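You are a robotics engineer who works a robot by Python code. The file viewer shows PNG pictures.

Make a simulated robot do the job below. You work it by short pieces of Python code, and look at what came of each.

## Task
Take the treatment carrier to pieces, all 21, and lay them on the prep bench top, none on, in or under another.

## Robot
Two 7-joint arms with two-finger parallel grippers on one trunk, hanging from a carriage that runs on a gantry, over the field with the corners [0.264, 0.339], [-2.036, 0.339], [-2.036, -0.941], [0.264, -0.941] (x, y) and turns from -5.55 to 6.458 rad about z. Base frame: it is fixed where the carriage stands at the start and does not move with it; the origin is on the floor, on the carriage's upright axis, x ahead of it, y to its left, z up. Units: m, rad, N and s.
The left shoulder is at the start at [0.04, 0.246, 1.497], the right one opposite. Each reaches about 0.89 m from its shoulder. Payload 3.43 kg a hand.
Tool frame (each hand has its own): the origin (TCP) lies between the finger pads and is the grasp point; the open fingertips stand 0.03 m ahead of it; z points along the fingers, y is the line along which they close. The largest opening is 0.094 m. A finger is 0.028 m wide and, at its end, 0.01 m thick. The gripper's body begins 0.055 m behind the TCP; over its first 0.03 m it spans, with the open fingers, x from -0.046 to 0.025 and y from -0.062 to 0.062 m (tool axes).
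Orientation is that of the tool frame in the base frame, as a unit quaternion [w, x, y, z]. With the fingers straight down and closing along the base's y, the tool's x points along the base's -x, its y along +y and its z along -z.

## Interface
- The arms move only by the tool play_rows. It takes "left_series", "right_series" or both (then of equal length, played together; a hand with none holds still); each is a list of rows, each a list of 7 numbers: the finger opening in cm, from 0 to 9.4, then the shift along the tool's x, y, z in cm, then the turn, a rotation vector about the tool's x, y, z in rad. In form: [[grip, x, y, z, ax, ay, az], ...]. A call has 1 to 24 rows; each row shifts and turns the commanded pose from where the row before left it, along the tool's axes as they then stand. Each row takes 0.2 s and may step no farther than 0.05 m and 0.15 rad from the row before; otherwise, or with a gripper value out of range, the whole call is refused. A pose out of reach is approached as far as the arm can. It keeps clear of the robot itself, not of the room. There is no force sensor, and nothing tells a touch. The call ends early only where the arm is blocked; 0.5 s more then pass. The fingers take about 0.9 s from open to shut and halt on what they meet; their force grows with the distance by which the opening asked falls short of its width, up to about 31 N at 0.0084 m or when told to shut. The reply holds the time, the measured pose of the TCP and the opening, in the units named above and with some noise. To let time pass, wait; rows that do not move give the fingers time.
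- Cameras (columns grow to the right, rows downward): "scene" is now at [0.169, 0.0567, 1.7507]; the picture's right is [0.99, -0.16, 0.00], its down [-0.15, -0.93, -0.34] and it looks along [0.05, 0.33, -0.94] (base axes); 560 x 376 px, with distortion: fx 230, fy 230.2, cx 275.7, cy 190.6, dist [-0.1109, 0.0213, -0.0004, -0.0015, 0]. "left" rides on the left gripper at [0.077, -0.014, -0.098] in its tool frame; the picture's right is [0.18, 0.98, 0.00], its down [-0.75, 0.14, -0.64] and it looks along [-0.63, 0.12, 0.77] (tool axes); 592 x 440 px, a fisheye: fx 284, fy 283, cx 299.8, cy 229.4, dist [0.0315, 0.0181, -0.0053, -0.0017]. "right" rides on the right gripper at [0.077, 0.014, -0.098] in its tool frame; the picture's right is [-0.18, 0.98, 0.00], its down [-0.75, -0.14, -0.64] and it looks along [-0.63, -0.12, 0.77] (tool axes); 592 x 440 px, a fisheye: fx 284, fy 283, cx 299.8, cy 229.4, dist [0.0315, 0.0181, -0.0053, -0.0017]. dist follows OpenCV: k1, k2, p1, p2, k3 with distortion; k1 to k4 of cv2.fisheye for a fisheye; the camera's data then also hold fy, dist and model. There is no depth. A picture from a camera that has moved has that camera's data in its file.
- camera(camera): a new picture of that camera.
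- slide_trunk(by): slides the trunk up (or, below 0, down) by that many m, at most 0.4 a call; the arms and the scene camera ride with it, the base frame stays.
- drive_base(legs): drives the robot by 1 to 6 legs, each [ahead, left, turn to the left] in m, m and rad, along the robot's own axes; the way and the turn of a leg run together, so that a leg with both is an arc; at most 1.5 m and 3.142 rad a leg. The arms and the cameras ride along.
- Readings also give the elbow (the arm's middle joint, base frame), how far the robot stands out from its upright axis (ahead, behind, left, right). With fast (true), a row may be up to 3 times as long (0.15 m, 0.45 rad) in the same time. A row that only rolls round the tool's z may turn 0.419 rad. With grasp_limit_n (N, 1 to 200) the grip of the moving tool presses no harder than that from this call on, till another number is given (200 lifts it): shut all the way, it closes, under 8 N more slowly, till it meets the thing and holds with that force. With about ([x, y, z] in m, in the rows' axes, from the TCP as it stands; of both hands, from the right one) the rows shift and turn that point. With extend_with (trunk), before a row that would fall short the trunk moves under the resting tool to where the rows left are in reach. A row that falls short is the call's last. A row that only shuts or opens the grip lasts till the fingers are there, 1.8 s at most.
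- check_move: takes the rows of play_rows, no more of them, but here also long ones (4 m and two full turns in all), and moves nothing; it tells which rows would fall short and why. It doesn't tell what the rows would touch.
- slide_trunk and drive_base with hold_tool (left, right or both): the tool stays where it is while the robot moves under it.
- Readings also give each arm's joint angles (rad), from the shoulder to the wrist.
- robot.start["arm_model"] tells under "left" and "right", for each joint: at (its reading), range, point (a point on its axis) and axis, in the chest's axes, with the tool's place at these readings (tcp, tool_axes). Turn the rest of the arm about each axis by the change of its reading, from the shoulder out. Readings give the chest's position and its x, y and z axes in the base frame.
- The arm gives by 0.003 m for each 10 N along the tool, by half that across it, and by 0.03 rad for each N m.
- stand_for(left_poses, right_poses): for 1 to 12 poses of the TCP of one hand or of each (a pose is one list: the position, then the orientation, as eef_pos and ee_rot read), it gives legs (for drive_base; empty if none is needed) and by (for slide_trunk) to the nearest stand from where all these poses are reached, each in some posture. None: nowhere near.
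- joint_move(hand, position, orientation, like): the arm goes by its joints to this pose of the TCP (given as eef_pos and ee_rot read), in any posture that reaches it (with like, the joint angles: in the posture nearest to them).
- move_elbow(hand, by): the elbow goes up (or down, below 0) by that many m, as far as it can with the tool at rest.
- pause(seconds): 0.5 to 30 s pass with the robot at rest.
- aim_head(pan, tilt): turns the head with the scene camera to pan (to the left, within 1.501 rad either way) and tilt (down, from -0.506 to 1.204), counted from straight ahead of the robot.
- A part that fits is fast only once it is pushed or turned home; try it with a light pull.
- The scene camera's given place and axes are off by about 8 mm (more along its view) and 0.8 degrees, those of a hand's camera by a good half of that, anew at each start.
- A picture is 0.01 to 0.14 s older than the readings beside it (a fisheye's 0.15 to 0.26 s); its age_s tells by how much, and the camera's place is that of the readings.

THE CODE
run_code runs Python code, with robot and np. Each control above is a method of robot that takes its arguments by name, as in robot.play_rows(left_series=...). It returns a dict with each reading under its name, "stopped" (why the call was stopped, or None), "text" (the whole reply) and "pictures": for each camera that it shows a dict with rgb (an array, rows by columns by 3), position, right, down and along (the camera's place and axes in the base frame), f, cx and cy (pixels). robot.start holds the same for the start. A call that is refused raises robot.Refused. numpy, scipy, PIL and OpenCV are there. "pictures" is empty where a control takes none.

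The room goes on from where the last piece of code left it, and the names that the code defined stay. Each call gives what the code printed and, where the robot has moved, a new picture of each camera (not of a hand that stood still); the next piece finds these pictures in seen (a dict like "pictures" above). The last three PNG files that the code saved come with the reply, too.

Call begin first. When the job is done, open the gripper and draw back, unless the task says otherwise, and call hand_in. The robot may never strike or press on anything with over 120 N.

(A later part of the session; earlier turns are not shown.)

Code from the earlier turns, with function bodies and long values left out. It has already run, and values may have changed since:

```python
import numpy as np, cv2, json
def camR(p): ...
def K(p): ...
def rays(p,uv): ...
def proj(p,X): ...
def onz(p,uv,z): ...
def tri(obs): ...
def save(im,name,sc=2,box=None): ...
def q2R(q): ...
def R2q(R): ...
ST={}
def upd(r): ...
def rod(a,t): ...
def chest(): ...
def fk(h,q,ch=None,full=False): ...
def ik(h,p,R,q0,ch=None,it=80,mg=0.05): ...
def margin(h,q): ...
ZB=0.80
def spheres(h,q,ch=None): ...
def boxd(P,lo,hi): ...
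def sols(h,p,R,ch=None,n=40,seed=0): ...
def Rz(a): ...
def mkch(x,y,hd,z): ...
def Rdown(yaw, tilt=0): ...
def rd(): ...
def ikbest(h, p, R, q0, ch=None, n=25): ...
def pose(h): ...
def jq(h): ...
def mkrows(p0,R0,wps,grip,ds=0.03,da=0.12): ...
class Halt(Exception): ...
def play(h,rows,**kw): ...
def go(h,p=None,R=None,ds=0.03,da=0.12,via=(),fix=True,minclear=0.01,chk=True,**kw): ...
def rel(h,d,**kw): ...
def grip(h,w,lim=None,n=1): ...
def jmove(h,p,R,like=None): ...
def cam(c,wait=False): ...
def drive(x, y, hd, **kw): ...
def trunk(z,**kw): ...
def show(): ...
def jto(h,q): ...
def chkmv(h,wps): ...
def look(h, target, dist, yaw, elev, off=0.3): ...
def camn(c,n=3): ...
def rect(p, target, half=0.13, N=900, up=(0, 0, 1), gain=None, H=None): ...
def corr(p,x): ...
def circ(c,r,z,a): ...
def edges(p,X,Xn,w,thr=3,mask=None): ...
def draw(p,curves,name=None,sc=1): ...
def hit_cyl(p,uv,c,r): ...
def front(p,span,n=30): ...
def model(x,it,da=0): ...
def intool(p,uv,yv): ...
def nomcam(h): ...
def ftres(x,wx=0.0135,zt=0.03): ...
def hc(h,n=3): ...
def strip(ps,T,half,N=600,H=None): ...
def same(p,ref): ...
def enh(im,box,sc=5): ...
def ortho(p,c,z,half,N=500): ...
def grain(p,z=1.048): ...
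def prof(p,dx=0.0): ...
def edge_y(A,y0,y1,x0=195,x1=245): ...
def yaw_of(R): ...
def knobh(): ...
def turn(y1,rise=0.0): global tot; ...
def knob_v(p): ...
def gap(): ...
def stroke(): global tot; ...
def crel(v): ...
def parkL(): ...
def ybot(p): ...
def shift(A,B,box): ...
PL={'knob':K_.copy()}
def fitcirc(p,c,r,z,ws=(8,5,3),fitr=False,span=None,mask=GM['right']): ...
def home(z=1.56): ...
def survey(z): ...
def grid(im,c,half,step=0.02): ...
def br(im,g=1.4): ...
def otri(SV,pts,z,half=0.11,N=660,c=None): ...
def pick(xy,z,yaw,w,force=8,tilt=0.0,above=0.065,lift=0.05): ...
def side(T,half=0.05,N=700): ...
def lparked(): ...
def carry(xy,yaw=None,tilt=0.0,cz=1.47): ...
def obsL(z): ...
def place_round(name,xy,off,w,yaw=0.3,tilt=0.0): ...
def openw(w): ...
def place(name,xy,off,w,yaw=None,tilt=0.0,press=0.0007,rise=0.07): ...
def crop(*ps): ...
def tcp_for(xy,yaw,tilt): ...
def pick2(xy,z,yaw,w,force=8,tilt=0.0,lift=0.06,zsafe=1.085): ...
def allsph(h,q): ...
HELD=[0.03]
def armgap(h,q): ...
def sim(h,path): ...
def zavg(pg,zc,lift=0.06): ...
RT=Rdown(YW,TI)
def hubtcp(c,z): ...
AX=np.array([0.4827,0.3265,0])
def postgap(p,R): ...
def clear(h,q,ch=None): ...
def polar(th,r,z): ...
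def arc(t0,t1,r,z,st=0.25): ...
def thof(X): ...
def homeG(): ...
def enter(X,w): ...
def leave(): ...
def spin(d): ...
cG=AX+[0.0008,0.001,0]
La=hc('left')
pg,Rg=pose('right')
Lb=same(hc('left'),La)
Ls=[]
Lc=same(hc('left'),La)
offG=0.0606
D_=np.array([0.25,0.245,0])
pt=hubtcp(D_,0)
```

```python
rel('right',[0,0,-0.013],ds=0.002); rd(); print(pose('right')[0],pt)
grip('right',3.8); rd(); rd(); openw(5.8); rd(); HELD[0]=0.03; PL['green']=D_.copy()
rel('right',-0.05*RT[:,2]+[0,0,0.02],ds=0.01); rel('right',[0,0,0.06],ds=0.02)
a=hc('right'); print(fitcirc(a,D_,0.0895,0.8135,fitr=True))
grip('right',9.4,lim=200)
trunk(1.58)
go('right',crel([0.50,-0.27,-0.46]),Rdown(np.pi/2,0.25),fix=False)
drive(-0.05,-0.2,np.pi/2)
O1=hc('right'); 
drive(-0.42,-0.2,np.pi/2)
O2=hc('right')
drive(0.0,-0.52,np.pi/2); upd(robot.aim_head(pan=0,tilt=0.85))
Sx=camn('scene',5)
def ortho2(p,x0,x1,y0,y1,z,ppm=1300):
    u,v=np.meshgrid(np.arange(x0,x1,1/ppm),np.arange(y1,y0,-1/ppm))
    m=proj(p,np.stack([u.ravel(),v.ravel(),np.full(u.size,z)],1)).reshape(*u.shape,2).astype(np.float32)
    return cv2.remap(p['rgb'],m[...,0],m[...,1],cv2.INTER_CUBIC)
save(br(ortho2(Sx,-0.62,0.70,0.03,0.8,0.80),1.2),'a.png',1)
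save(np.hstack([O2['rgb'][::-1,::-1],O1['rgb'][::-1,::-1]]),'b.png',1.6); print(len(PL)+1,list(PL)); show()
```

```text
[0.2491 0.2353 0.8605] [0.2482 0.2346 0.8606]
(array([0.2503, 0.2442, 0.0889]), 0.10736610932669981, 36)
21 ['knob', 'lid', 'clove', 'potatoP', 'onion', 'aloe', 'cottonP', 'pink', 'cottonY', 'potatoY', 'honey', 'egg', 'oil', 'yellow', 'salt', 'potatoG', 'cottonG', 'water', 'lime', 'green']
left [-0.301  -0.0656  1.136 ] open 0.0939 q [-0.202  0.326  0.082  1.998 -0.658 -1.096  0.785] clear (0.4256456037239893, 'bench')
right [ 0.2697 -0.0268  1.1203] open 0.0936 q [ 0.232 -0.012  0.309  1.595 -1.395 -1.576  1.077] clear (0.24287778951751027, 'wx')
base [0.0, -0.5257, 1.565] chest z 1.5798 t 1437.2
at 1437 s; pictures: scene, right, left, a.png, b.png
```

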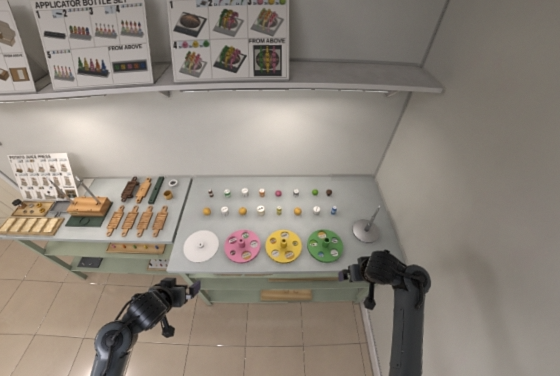

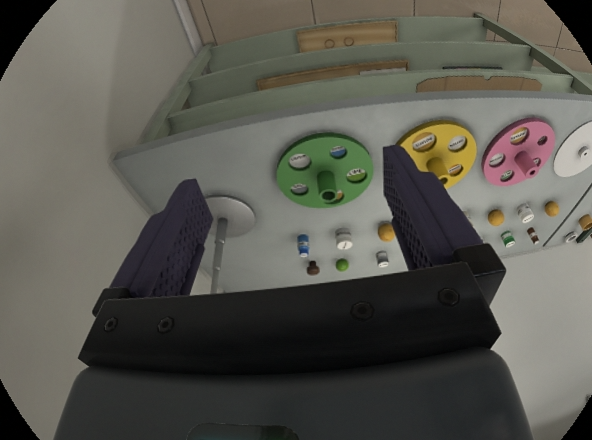

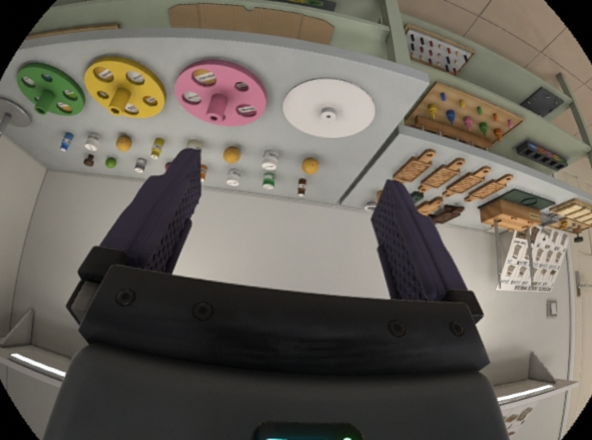

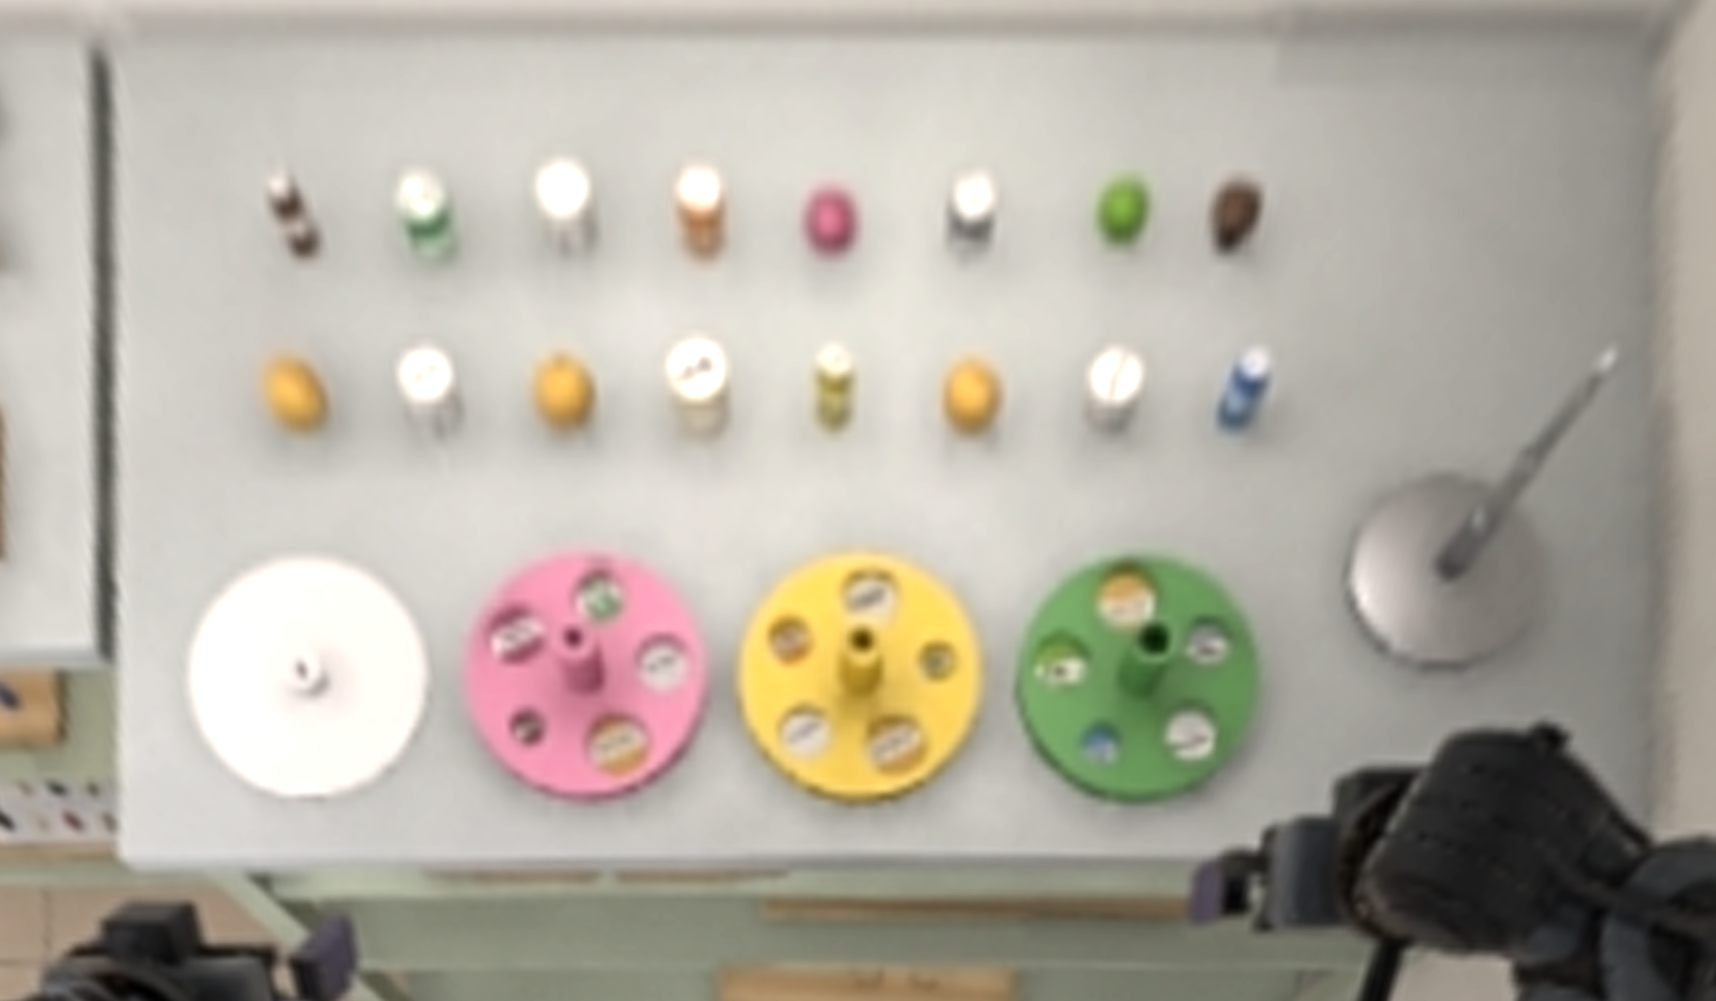

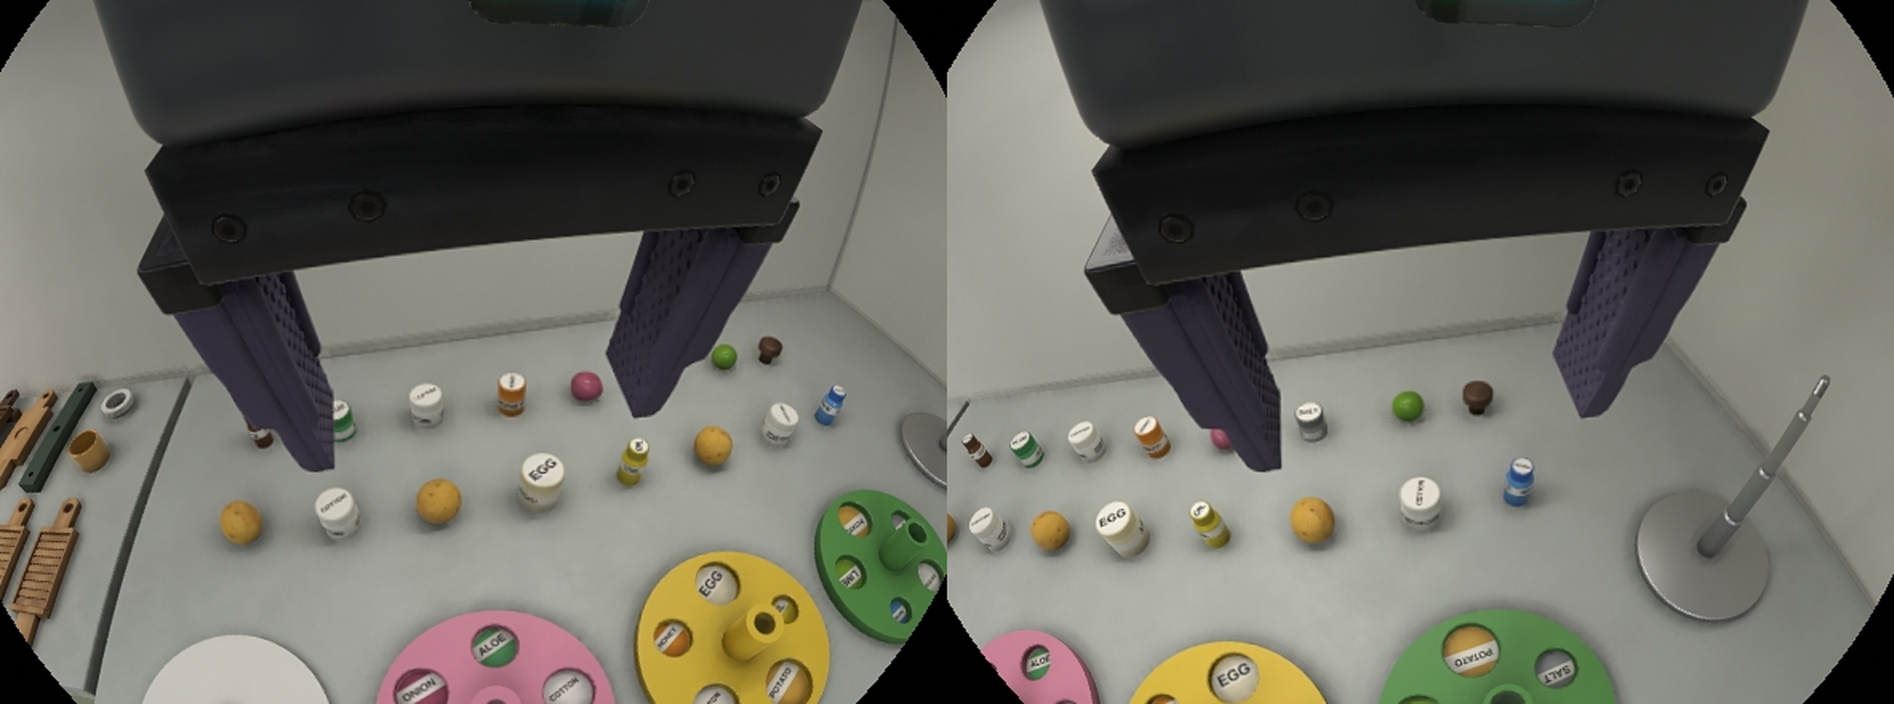

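Request:
hand_in()

```text
Handed in.
```

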